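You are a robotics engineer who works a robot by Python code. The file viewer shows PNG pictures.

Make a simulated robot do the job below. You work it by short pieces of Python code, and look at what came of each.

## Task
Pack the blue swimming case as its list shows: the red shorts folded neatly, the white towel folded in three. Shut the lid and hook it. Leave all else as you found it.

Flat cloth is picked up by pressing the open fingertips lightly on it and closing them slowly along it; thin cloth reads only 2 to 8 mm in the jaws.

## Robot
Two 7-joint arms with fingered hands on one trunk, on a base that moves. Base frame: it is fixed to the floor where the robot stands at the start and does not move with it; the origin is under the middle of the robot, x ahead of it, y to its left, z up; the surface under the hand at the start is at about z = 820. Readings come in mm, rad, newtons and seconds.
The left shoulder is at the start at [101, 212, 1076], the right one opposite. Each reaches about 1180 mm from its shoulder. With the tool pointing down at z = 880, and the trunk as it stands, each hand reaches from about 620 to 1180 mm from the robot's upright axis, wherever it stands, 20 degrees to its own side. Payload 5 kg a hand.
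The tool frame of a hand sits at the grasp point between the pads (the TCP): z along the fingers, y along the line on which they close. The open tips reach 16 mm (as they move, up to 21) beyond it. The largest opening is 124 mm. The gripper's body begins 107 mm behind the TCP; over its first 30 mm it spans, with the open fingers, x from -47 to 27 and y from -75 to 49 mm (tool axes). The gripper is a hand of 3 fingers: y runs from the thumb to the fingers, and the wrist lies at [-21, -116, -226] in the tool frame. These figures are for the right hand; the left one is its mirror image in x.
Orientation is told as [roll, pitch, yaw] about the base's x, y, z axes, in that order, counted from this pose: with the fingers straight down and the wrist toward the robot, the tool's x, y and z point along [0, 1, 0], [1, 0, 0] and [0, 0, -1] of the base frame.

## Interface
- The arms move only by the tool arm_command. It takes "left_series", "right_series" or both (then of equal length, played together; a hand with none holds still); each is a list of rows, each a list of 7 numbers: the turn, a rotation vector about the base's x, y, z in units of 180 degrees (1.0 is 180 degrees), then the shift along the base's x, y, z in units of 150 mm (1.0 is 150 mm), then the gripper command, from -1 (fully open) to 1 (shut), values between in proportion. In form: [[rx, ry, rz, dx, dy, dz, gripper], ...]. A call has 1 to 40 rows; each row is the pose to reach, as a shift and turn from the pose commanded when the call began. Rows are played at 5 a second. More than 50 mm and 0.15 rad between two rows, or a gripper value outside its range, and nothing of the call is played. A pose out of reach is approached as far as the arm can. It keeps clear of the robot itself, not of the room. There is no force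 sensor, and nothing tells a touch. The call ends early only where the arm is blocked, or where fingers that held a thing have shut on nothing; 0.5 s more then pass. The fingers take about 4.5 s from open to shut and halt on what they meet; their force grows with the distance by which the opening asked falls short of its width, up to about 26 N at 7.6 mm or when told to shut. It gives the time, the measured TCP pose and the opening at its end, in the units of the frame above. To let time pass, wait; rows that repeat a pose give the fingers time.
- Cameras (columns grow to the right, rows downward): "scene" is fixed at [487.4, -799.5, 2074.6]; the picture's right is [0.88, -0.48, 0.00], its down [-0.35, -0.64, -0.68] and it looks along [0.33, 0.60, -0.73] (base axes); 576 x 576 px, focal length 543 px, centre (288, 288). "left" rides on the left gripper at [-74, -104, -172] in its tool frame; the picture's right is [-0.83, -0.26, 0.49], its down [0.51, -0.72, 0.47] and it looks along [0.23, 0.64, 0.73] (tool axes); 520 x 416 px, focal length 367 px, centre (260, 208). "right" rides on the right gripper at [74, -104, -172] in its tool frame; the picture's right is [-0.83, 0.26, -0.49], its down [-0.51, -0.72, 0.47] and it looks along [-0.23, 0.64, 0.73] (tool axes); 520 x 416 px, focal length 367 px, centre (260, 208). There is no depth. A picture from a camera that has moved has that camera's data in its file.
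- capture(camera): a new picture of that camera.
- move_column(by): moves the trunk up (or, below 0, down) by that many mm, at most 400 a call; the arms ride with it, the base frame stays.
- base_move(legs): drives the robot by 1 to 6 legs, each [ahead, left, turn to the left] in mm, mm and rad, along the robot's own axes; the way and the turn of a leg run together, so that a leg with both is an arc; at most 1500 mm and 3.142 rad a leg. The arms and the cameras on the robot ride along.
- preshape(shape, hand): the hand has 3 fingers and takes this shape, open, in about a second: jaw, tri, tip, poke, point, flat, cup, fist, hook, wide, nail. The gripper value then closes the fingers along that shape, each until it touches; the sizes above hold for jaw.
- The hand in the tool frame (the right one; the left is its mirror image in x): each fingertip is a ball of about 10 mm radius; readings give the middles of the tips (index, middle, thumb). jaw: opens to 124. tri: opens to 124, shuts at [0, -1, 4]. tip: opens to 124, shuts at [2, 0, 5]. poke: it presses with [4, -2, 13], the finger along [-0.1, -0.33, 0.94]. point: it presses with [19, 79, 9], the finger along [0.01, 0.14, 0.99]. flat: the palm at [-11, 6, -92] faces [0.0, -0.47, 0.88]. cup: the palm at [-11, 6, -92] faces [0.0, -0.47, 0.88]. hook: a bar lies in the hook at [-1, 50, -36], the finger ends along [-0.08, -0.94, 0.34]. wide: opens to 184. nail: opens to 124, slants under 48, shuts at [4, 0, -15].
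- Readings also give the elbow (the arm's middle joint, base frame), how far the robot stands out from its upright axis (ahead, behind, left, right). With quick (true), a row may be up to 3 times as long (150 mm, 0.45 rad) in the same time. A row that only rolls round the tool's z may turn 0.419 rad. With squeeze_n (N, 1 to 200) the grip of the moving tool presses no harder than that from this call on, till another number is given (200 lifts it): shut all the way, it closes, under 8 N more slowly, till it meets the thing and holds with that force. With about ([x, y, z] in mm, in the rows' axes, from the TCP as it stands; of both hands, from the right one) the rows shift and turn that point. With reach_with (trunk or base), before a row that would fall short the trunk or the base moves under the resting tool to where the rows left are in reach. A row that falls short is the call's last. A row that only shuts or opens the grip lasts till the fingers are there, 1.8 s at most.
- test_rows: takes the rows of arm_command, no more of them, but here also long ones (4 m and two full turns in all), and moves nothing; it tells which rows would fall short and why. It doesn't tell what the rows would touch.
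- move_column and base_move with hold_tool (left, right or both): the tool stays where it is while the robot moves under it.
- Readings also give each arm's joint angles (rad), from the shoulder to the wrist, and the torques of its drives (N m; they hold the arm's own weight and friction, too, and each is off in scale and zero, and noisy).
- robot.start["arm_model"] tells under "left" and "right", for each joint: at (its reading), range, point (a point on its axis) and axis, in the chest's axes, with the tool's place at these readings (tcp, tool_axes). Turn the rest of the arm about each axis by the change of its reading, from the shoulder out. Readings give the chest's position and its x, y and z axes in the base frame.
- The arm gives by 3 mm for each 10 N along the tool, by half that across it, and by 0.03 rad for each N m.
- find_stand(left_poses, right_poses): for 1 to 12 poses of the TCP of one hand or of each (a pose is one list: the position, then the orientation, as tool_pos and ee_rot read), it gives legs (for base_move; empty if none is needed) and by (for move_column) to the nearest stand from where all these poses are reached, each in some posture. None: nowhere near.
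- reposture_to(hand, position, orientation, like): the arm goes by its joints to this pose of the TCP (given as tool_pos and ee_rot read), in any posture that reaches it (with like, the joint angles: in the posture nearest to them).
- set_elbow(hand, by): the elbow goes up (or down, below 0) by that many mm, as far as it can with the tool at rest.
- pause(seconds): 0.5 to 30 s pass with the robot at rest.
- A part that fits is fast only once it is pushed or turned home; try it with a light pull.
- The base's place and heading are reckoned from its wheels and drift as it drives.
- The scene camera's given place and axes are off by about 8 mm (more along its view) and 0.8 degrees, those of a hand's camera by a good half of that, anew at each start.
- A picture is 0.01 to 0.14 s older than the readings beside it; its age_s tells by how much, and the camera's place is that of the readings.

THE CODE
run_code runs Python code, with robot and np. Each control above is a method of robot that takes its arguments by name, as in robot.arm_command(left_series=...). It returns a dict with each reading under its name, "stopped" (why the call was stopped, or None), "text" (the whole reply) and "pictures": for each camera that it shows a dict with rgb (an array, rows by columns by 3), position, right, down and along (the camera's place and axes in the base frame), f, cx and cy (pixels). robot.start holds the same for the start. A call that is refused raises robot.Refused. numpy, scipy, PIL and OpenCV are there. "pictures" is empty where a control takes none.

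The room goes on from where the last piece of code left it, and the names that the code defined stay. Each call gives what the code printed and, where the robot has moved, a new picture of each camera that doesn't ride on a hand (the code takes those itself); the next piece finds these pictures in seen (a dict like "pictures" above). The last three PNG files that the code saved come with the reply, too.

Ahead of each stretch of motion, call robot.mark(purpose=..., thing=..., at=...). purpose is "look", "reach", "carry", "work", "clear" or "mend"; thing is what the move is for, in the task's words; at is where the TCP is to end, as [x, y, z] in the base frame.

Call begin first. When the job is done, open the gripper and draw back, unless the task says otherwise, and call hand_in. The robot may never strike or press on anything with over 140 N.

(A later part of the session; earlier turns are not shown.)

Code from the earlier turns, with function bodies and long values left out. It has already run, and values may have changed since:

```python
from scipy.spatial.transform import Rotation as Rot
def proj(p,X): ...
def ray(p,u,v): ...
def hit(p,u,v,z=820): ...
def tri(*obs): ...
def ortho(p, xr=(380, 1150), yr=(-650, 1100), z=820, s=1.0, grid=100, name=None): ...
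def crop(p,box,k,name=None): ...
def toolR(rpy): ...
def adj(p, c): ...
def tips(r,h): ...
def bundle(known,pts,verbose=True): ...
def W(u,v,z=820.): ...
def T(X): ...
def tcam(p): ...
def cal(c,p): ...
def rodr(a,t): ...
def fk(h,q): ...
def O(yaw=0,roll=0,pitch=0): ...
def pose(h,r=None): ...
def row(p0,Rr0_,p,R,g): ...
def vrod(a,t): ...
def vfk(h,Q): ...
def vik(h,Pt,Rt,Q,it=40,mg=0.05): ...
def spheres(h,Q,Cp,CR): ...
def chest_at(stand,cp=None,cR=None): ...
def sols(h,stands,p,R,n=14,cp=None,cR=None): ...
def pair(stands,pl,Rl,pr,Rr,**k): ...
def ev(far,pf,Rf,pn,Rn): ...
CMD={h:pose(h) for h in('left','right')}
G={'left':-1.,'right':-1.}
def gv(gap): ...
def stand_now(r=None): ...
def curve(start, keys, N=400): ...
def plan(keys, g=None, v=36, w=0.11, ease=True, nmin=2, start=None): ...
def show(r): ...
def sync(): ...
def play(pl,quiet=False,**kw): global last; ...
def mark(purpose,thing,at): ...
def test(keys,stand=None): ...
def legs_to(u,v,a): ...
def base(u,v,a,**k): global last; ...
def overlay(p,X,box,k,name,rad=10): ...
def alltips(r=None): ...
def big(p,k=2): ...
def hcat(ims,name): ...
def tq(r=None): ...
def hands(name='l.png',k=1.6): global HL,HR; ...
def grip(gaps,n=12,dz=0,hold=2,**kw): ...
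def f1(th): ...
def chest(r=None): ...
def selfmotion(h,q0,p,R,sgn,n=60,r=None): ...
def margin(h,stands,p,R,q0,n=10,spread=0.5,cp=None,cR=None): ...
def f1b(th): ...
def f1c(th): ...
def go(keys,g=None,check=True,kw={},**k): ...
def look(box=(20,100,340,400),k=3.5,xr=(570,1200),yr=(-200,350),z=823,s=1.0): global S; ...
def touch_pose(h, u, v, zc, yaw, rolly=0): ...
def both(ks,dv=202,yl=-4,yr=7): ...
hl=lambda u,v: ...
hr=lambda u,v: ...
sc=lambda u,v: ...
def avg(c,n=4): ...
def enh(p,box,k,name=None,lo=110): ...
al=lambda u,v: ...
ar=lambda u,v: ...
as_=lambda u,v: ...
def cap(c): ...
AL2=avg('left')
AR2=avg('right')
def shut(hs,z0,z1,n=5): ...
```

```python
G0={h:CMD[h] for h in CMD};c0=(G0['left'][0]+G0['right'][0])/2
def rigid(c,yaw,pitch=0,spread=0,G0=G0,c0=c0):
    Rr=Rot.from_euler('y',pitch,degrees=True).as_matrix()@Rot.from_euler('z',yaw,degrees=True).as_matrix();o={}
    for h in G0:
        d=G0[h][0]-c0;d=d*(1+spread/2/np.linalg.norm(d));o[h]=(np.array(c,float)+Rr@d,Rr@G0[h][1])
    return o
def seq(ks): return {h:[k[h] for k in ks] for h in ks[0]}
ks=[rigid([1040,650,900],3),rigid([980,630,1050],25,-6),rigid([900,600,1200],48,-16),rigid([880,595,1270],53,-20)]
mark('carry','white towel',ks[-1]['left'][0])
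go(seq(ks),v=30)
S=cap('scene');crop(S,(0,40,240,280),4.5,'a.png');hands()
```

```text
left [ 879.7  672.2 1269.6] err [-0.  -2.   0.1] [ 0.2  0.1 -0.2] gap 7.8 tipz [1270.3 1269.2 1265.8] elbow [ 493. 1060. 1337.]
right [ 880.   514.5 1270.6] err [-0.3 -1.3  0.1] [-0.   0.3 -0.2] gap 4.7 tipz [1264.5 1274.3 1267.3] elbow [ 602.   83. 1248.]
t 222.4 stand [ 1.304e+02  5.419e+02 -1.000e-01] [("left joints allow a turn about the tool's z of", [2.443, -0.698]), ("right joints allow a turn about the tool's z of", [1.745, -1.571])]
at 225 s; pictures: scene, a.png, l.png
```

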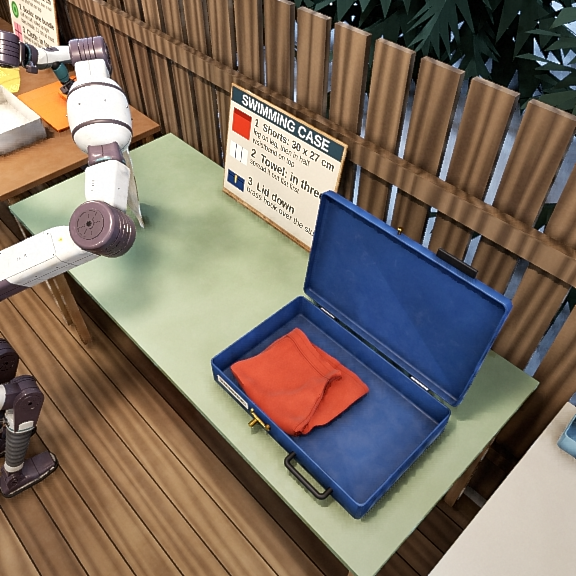

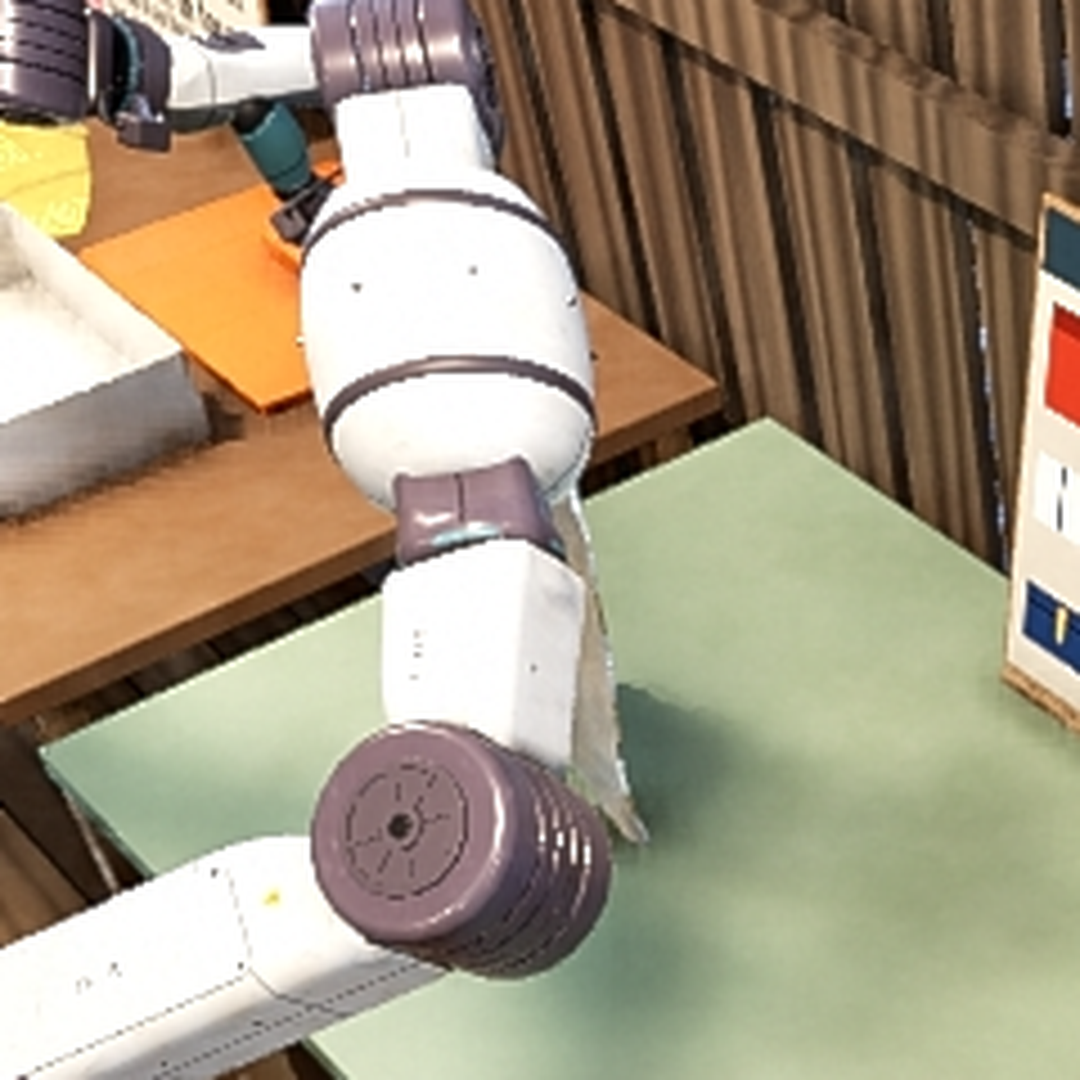

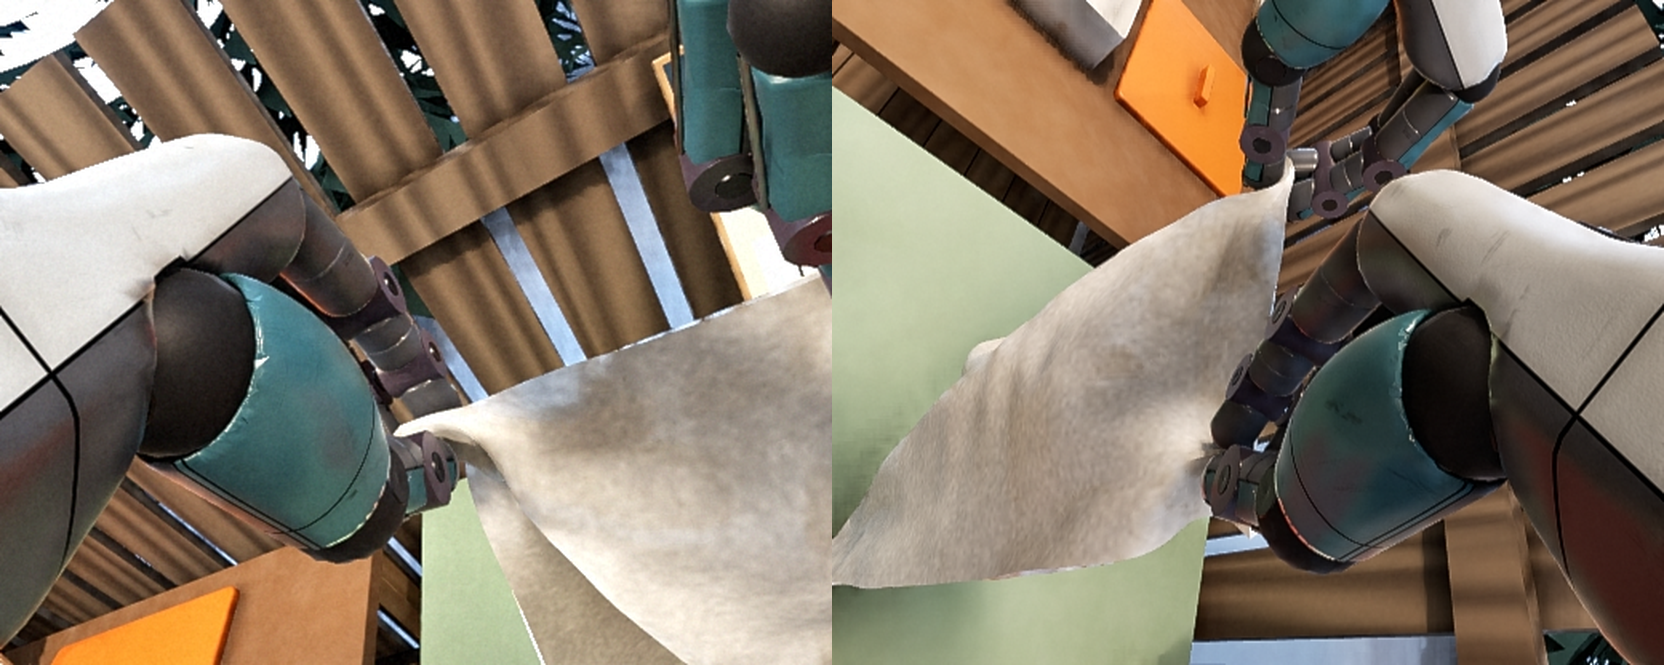

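```python
ks=[rigid([980,580,1300],53,-20),rigid([1065,570,1290],53,-20),rigid([1035,568,1245],53,-20),rigid([900,565,1120],53,-22),rigid([760,565,975],53,-24),rigid([690,565,900],53,-26)]
mark('work','white towel',ks[-1]['left'][0])
go(seq(ks),v=30)
look(box=(0,110,260,330),k=4.4,xr=(570,1200),yr=(350,900),z=826,s=1.0)
```

```text
['left hand would fall short: row 6, 7, 8, 9, 23, 24, 25, 26, 27 (row 6: joint 2 at its end (1 is at the shoulder); short by 5.0 mm and 0.0 rad; the last pose is in reach with the trunk moved by 200.0 mm; with reach_with the robot looks for a place from which the rows are in reach)']
Traceback (most recent call last):
  File "code63", line 4, in <module>
    go(seq(ks),v=30)
    ~~^^^^^^^^^^^^^^
  File "code23", line 7, in go
    if t!=['every row is in reach']: print(t);raise RuntimeError('not in reach; nothing moved')
                                              ^^^^^^^^^^^^^^^^^^^^^^^^^^^^^^^^^^^^^^^^^^^^^^^^^
RuntimeError: not in reach; nothing moved
at 227 s; pictures: scene
```

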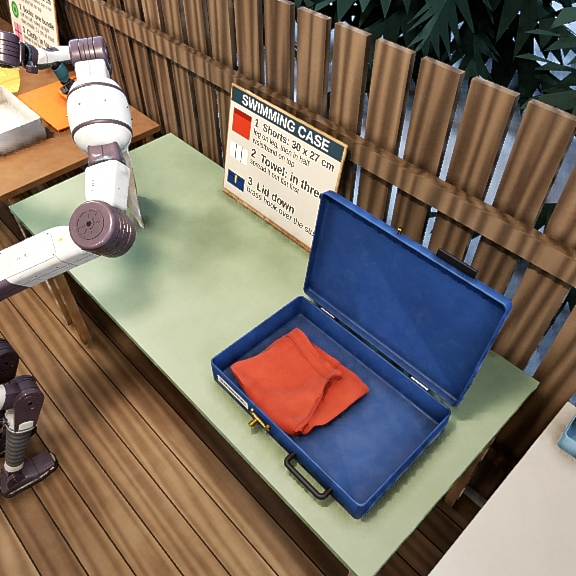

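```python
ks=[rigid([960,400,1300],50,-20),rigid([1060,405,1290],50,-20),rigid([1030,405,1245],50,-20),rigid([900,405,1120],50,-20),rigid([760,405,975],50,-20),rigid([690,405,900],50,-20)]
t=test(seq([rigid([820,383,1270],53,-20)]+ks),(70,330,0));print(t)
if t==['every row is in reach']:
    mark('work','white towel',ks[-1]['left'][0])
    base(70,330,0)
    go(seq(ks),v=30)
    look(box=(0,110,260,330),k=4.4,xr=(570,1200),yr=(200,750),z=826,s=1.0)
```

```text
['left hand would fall short: row 3, 4, 7 (row 3: joint 2 at its end (1 is at the shoulder); short by 52.0 mm and 0.0 rad; the last pose is in reach with the trunk moved by 100.0 mm; with reach_with the robot looks for a place from which the rows are in reach)']
at 228 s; pictures: scene
```

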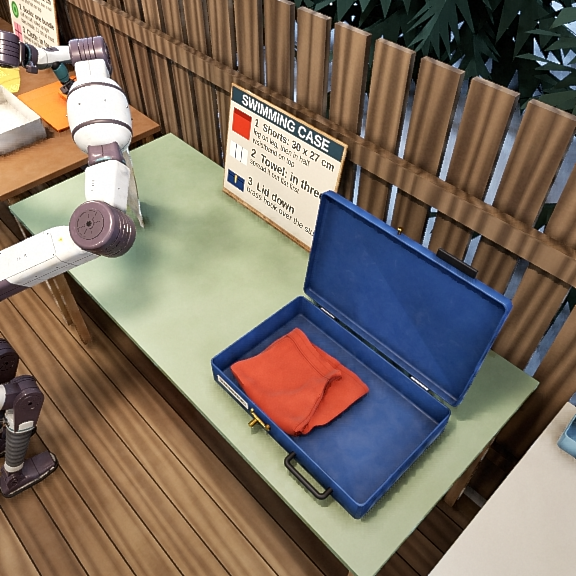

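```python
for stn in[(70,330,0),(90,300,0),(60,290,0)]:
  for V in(430,460):
    ks=[rigid([940,V-10,1295],44,-20),rigid([1030,V,1285],40,-20),rigid([1000,V,1240],40,-20),rigid([880,V,1125],42,-16),rigid([750,V,985],44,-12),rigid([680,V,905],45,-10)]
    print(stn,V,test(seq([rigid([880-130+stn[0],595-542+stn[1],1270],53,-20)]+ks),stn))
```

```text
(70, 330, 0) 430 ['every row is in reach']
(70, 330, 0) 460 ['every row is in reach']
(90, 300, 0) 430 ['left hand would fall short: row 7 (row 7: joint 4 at its end (1 is at the shoulder); short by 10.0 mm and 0.0 rad; the last pose is in reach with the trunk moved by 50.0 mm; with reach_with the robot looks for a place from which the rows are in reach)']
(90, 300, 0) 460 ['left hand would fall short: row 7 (row 7: joint 4 at its end (1 is at the shoulder); short by 7.0 mm and 0.0 rad; the last pose is in reach with the trunk moved by 50.0 mm; with reach_with the robot looks for a place from which the rows are in reach)']
(60, 290, 0) 430 ['every row is in reach']
(60, 290, 0) 460 ['every row is in reach']
at 228 s; pictures: scene
```

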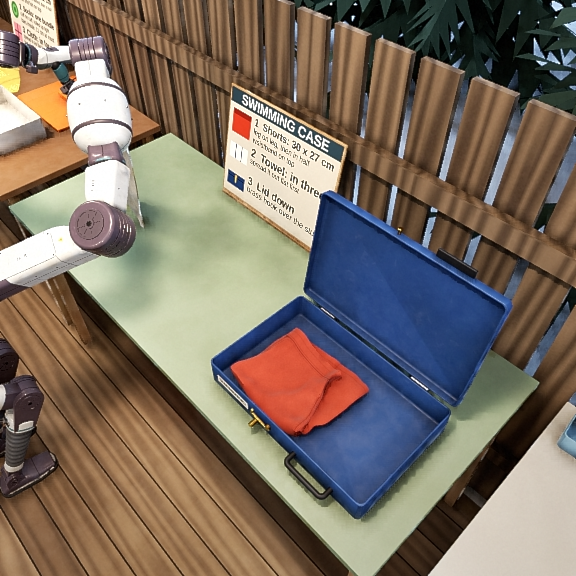

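```python
V=425
ks=[rigid([940,V-15,1300],44,-20),rigid([1030,V,1288],40,-20),rigid([1000,V,1240],40,-20),rigid([880,V,1125],42,-16),rigid([750,V,985],44,-12),rigid([680,V,900],45,-10)]
mark('work','white towel',ks[-1]['left'][0])
base(60,288,0)
go(seq(ks),v=30)
look(box=(0,110,260,330),k=4.4,xr=(570,1200),yr=(200,750),z=826,s=1.0)
```

```text
left [ 809.8  420.8 1270. ] err [0. 0. 0.] [0. 0. 0.] gap 7.8 tipz [1270.7 1269.7 1266.2] elbow [ 421.  804. 1338.]
right [ 811.8  262.2 1270.7] err [0. 0. 0.] [0. 0. 0.] gap 4.7 tipz [1264.6 1274.4 1267.4] elbow [ 538. -171. 1247.]
t 231.1 stand [ 62.6 285.9   0. ] []
left [690.1 504.4 901.2] err [-0.4  0.9 -0.3] [-0.   0.1  0.1] gap 7.1 tipz [898.7 899.3 898.6] elbow [ 358.  928. 1154.]
right [669.2 347.1 898.3] err [-0.3  0.6 -0.2] [-0.2  0.  -0.1] gap 4.7 tipz [893.  899.4 895.4] elbow [ 551. -207. 1108.]
t 238.2 stand [ 62.6 285.8   0. ] [("left joints allow a turn about the tool's z of", [4.189, -1.571]), ("right joints allow a turn about the tool's z of", [1.745, -3.316])]
at 239 s; pictures: scene, a.png, l.png, r.png
```

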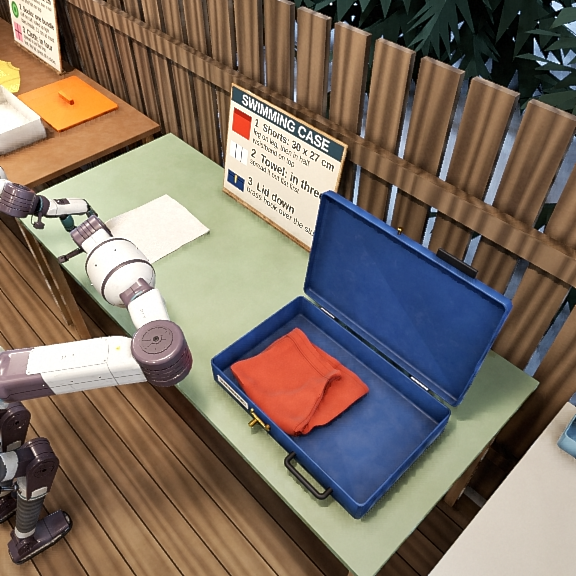

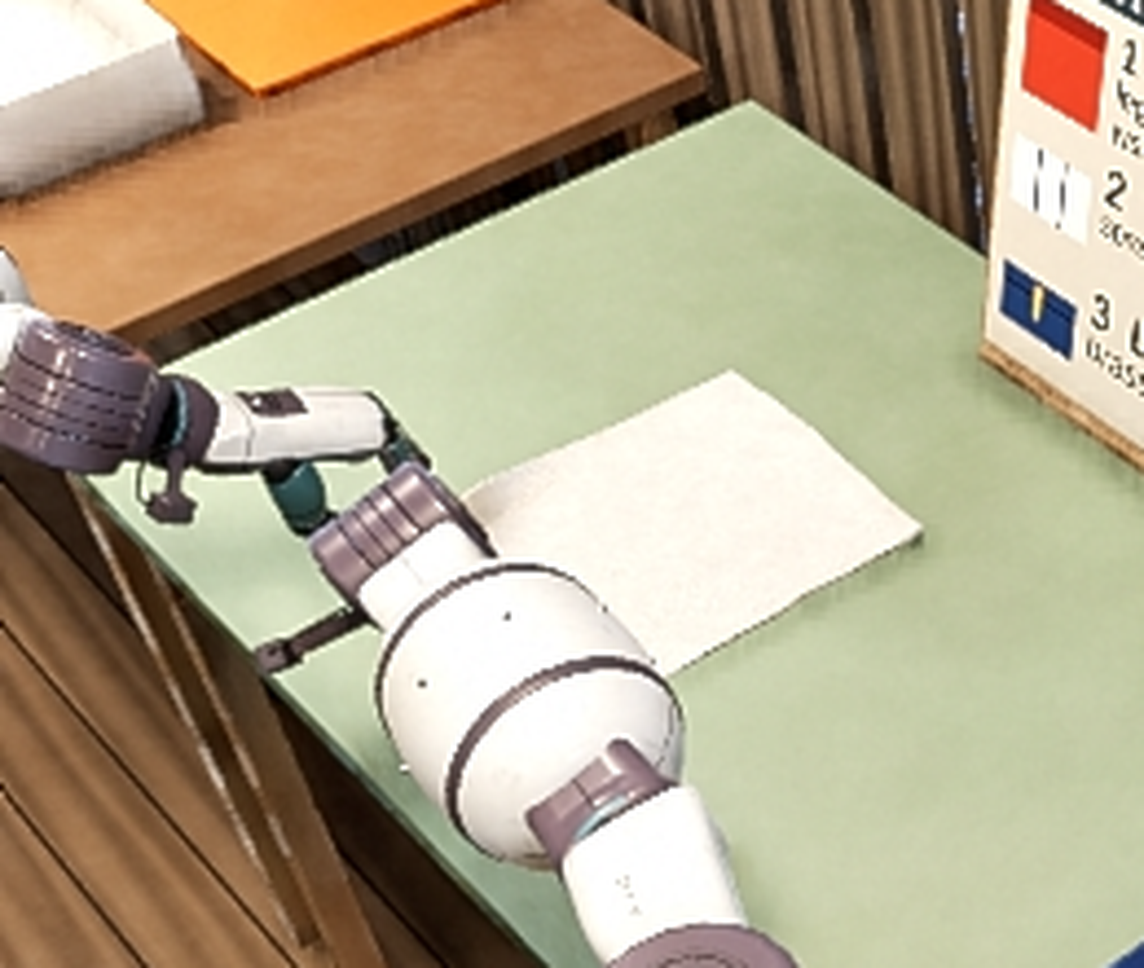

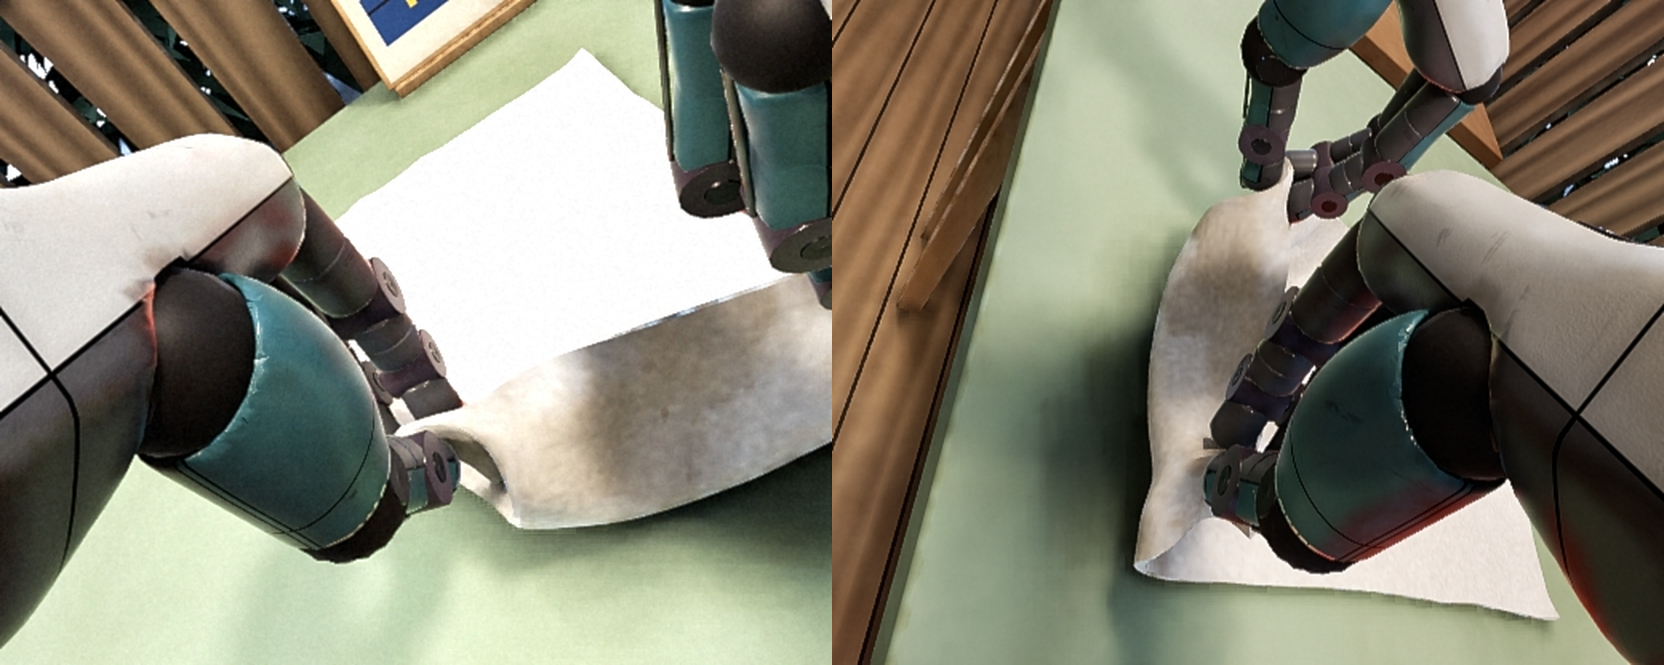

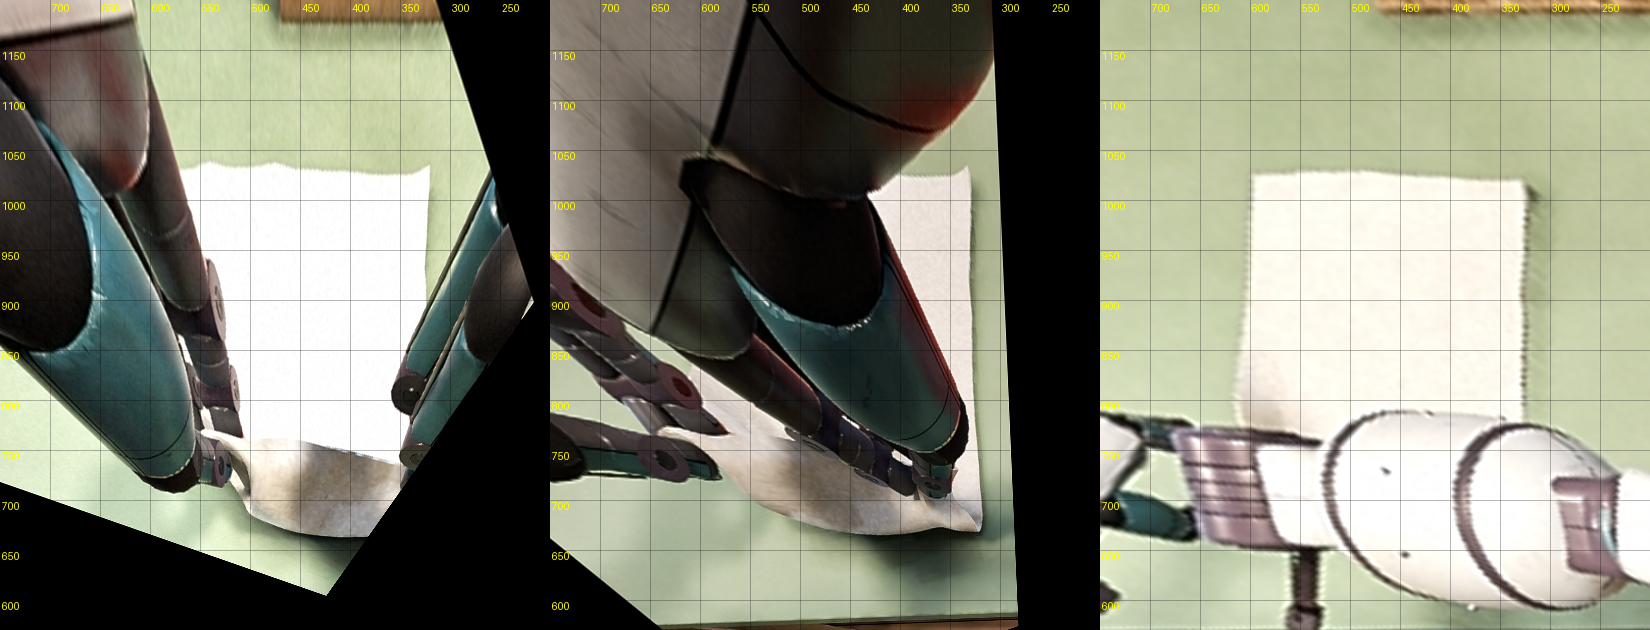

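```python
mark('work','white towel',(607,504,858))
stn=stand_now();base(stn[0]-82,stn[1],0)
cc=(CMD['left'][0]+CMD['right'][0])/2;print(cc)
go(seq([rigid([cc[0]+2,cc[1],858],51,-16)]),v=12)
look(box=(0,110,260,330),k=4.4,xr=(520,1100),yr=(200,750),z=826,s=1.0)
```

```text
left [605.3 503.4 902.6] err [0. 0. 0.] [0. 0. 0.] gap 7.1 tipz [900.1 900.7 900. ] elbow [ 275.  927. 1154.]
right [584.4 346.5 899.6] err [0. 0. 0.] [0. 0. 0.] gap 4.7 tipz [894.3 900.7 896.7] elbow [ 467. -208. 1109.]
t 240.0 stand [-2.090e+01  2.826e+02  2.000e-01] []
[594.84328519 424.9635144  901.1       ]
['left hand would fall short: row 5, 6 (row 5: joint 4 at its end (1 is at the shoulder); short by 5.0 mm and 0.017 rad; the last pose is in reach with the trunk moved by 50.0 mm; with reach_with the robot looks for a place from which the rows are in reach)']
Traceback (most recent call last):
  File "code67", line 5, in <module>
    go(seq([rigid([cc[0]+2,cc[1],858],51,-16)]),v=12)
    ~~^^^^^^^^^^^^^^^^^^^^^^^^^^^^^^^^^^^^^^^^^^^^^^^
  File "code23", line 7, in go
    if t!=['every row is in reach']: print(t);raise RuntimeError('not in reach; nothing moved')
                                              ^^^^^^^^^^^^^^^^^^^^^^^^^^^^^^^^^^^^^^^^^^^^^^^^^
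RuntimeError: not in reach; nothing moved
at 240 s; pictures: scene
```

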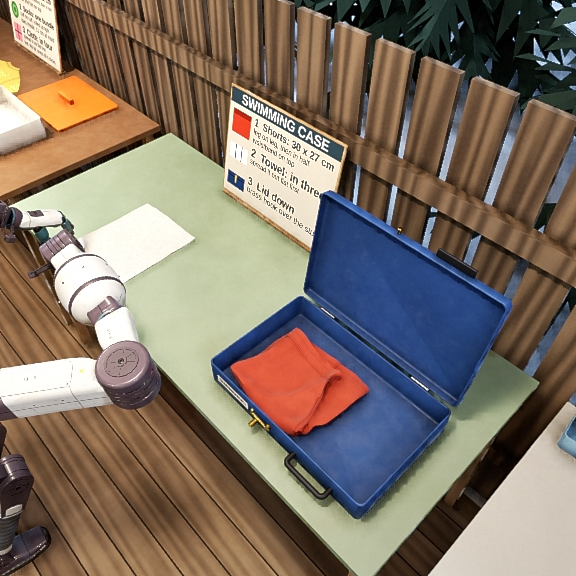

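```python
look(box=(0,110,260,330),k=4.4,xr=(500,1100),yr=(200,750),z=826,s=1.0)
```

```text
at 240 s; pictures: a.png, l.png, r.png
```

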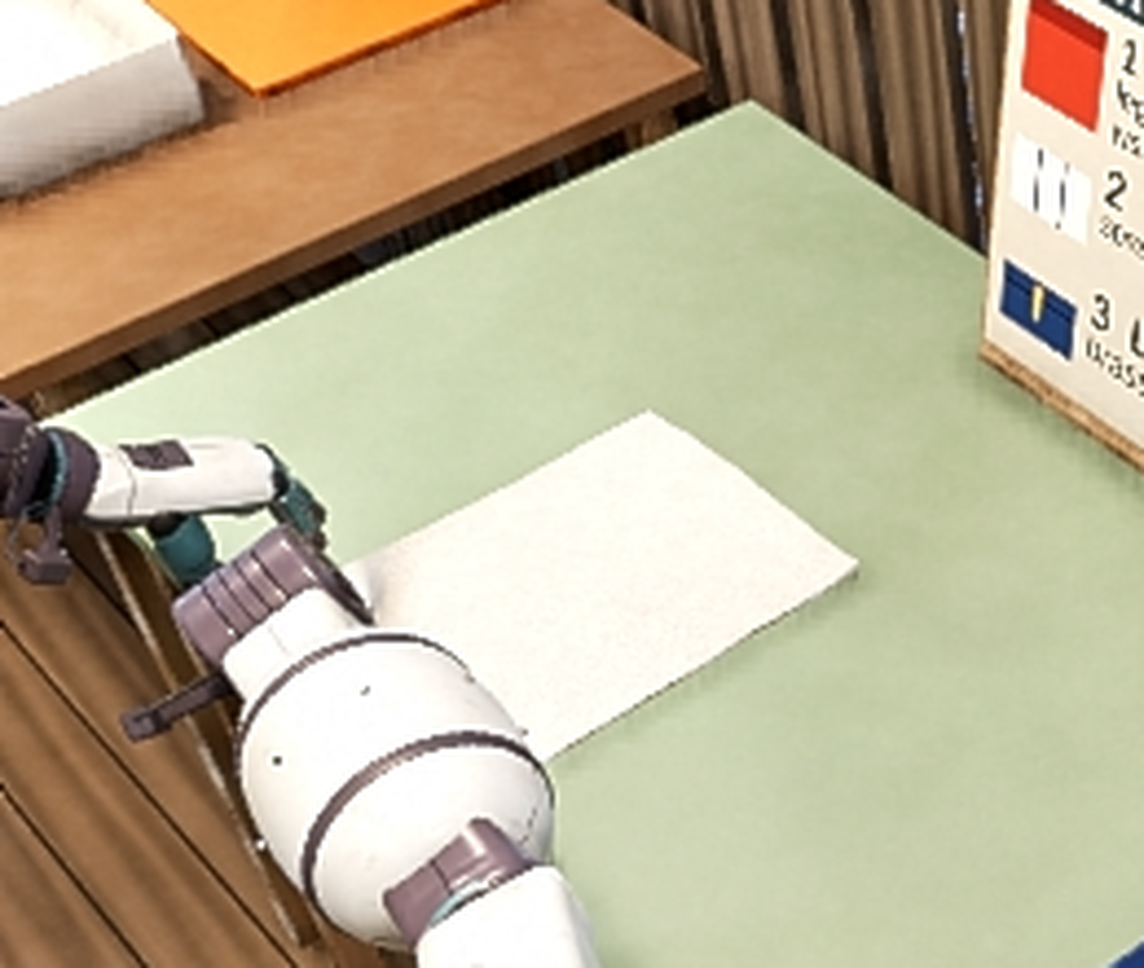

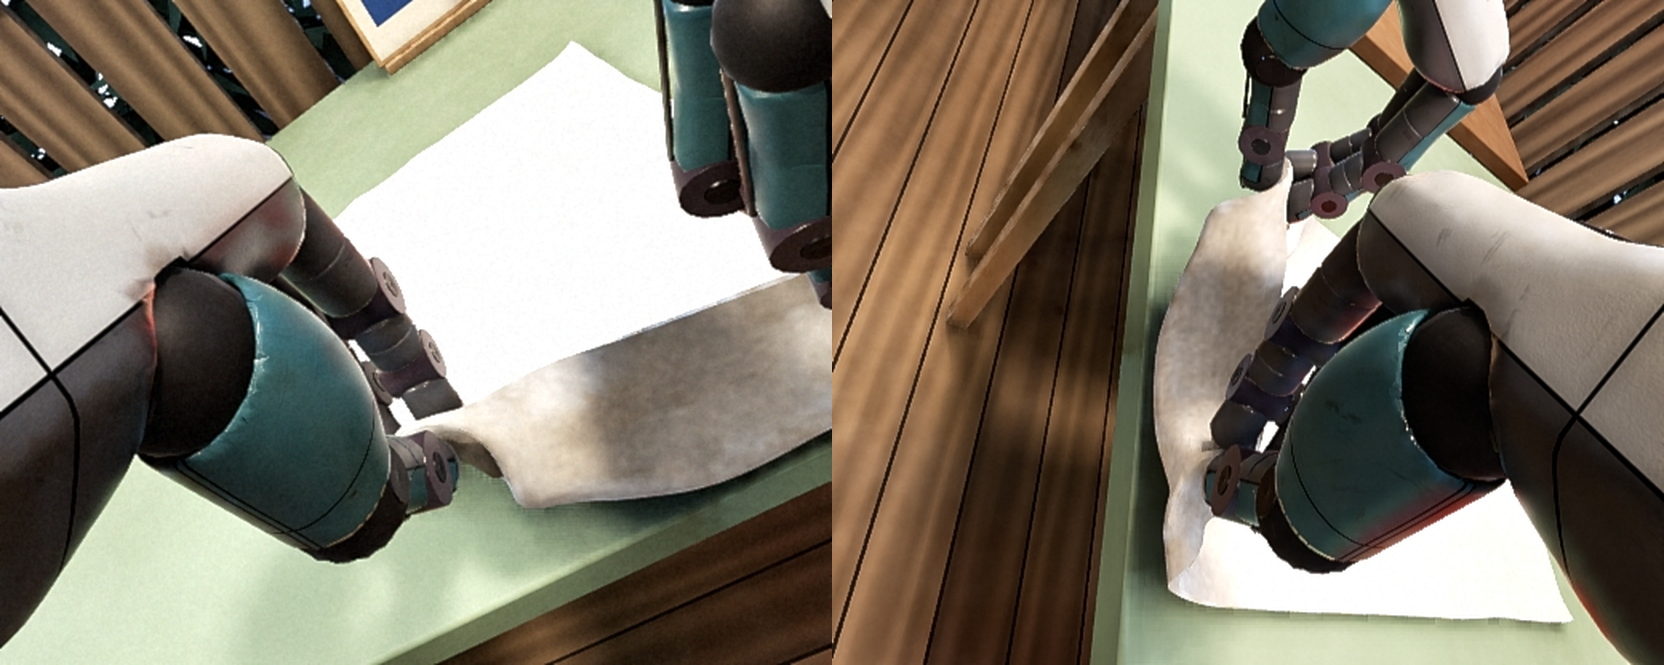

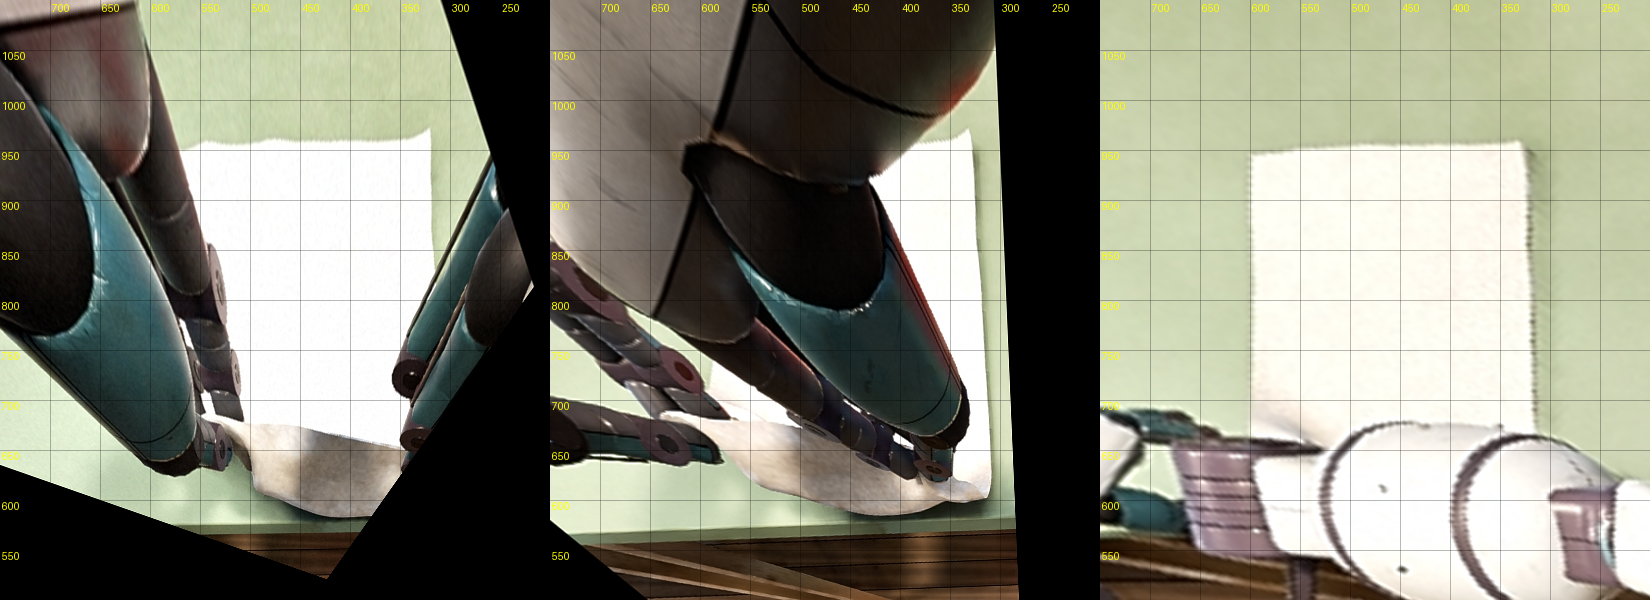

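```python
mark('clear','white towel',(640,560,960))
go(seq([rigid([cc[0],cc[1],872],46,-11)]),v=10,kw=dict(quiet=True))
pl={h:[(CMD[h][0]+[0,0,0.5*i],CMD[h][1],gv(g_)) for i,g_ in enumerate((15,30,42))] for h in CMD}
play(pl)
look(box=(0,110,260,330),k=4.4,xr=(500,1100),yr=(200,750),z=826,s=1.0)
```

```text
left [604.6 503.9 873.5] err [ 0.7  0.3 -0.9] [-0.1  0.1  0.1] gap 41.5 tipz [874.3 873.6 865.1] elbow [ 279.  927. 1144.]
right [586.4 346.3 871.1] err [ 0.6  0.  -0.5] [ 0.   0.4 -0.3] gap 40.9 tipz [866.3 870.4 865.7] elbow [ 467. -209. 1090.]
t 243.6 stand [-2.110e+01  2.827e+02  2.000e-01] [("left joints allow a turn about the tool's z of", [4.363, -1.571]), ("right joints allow a turn about the tool's z of", [1.745, -3.491])]
at 244 s; pictures: scene, a.png, l.png, r.png
```

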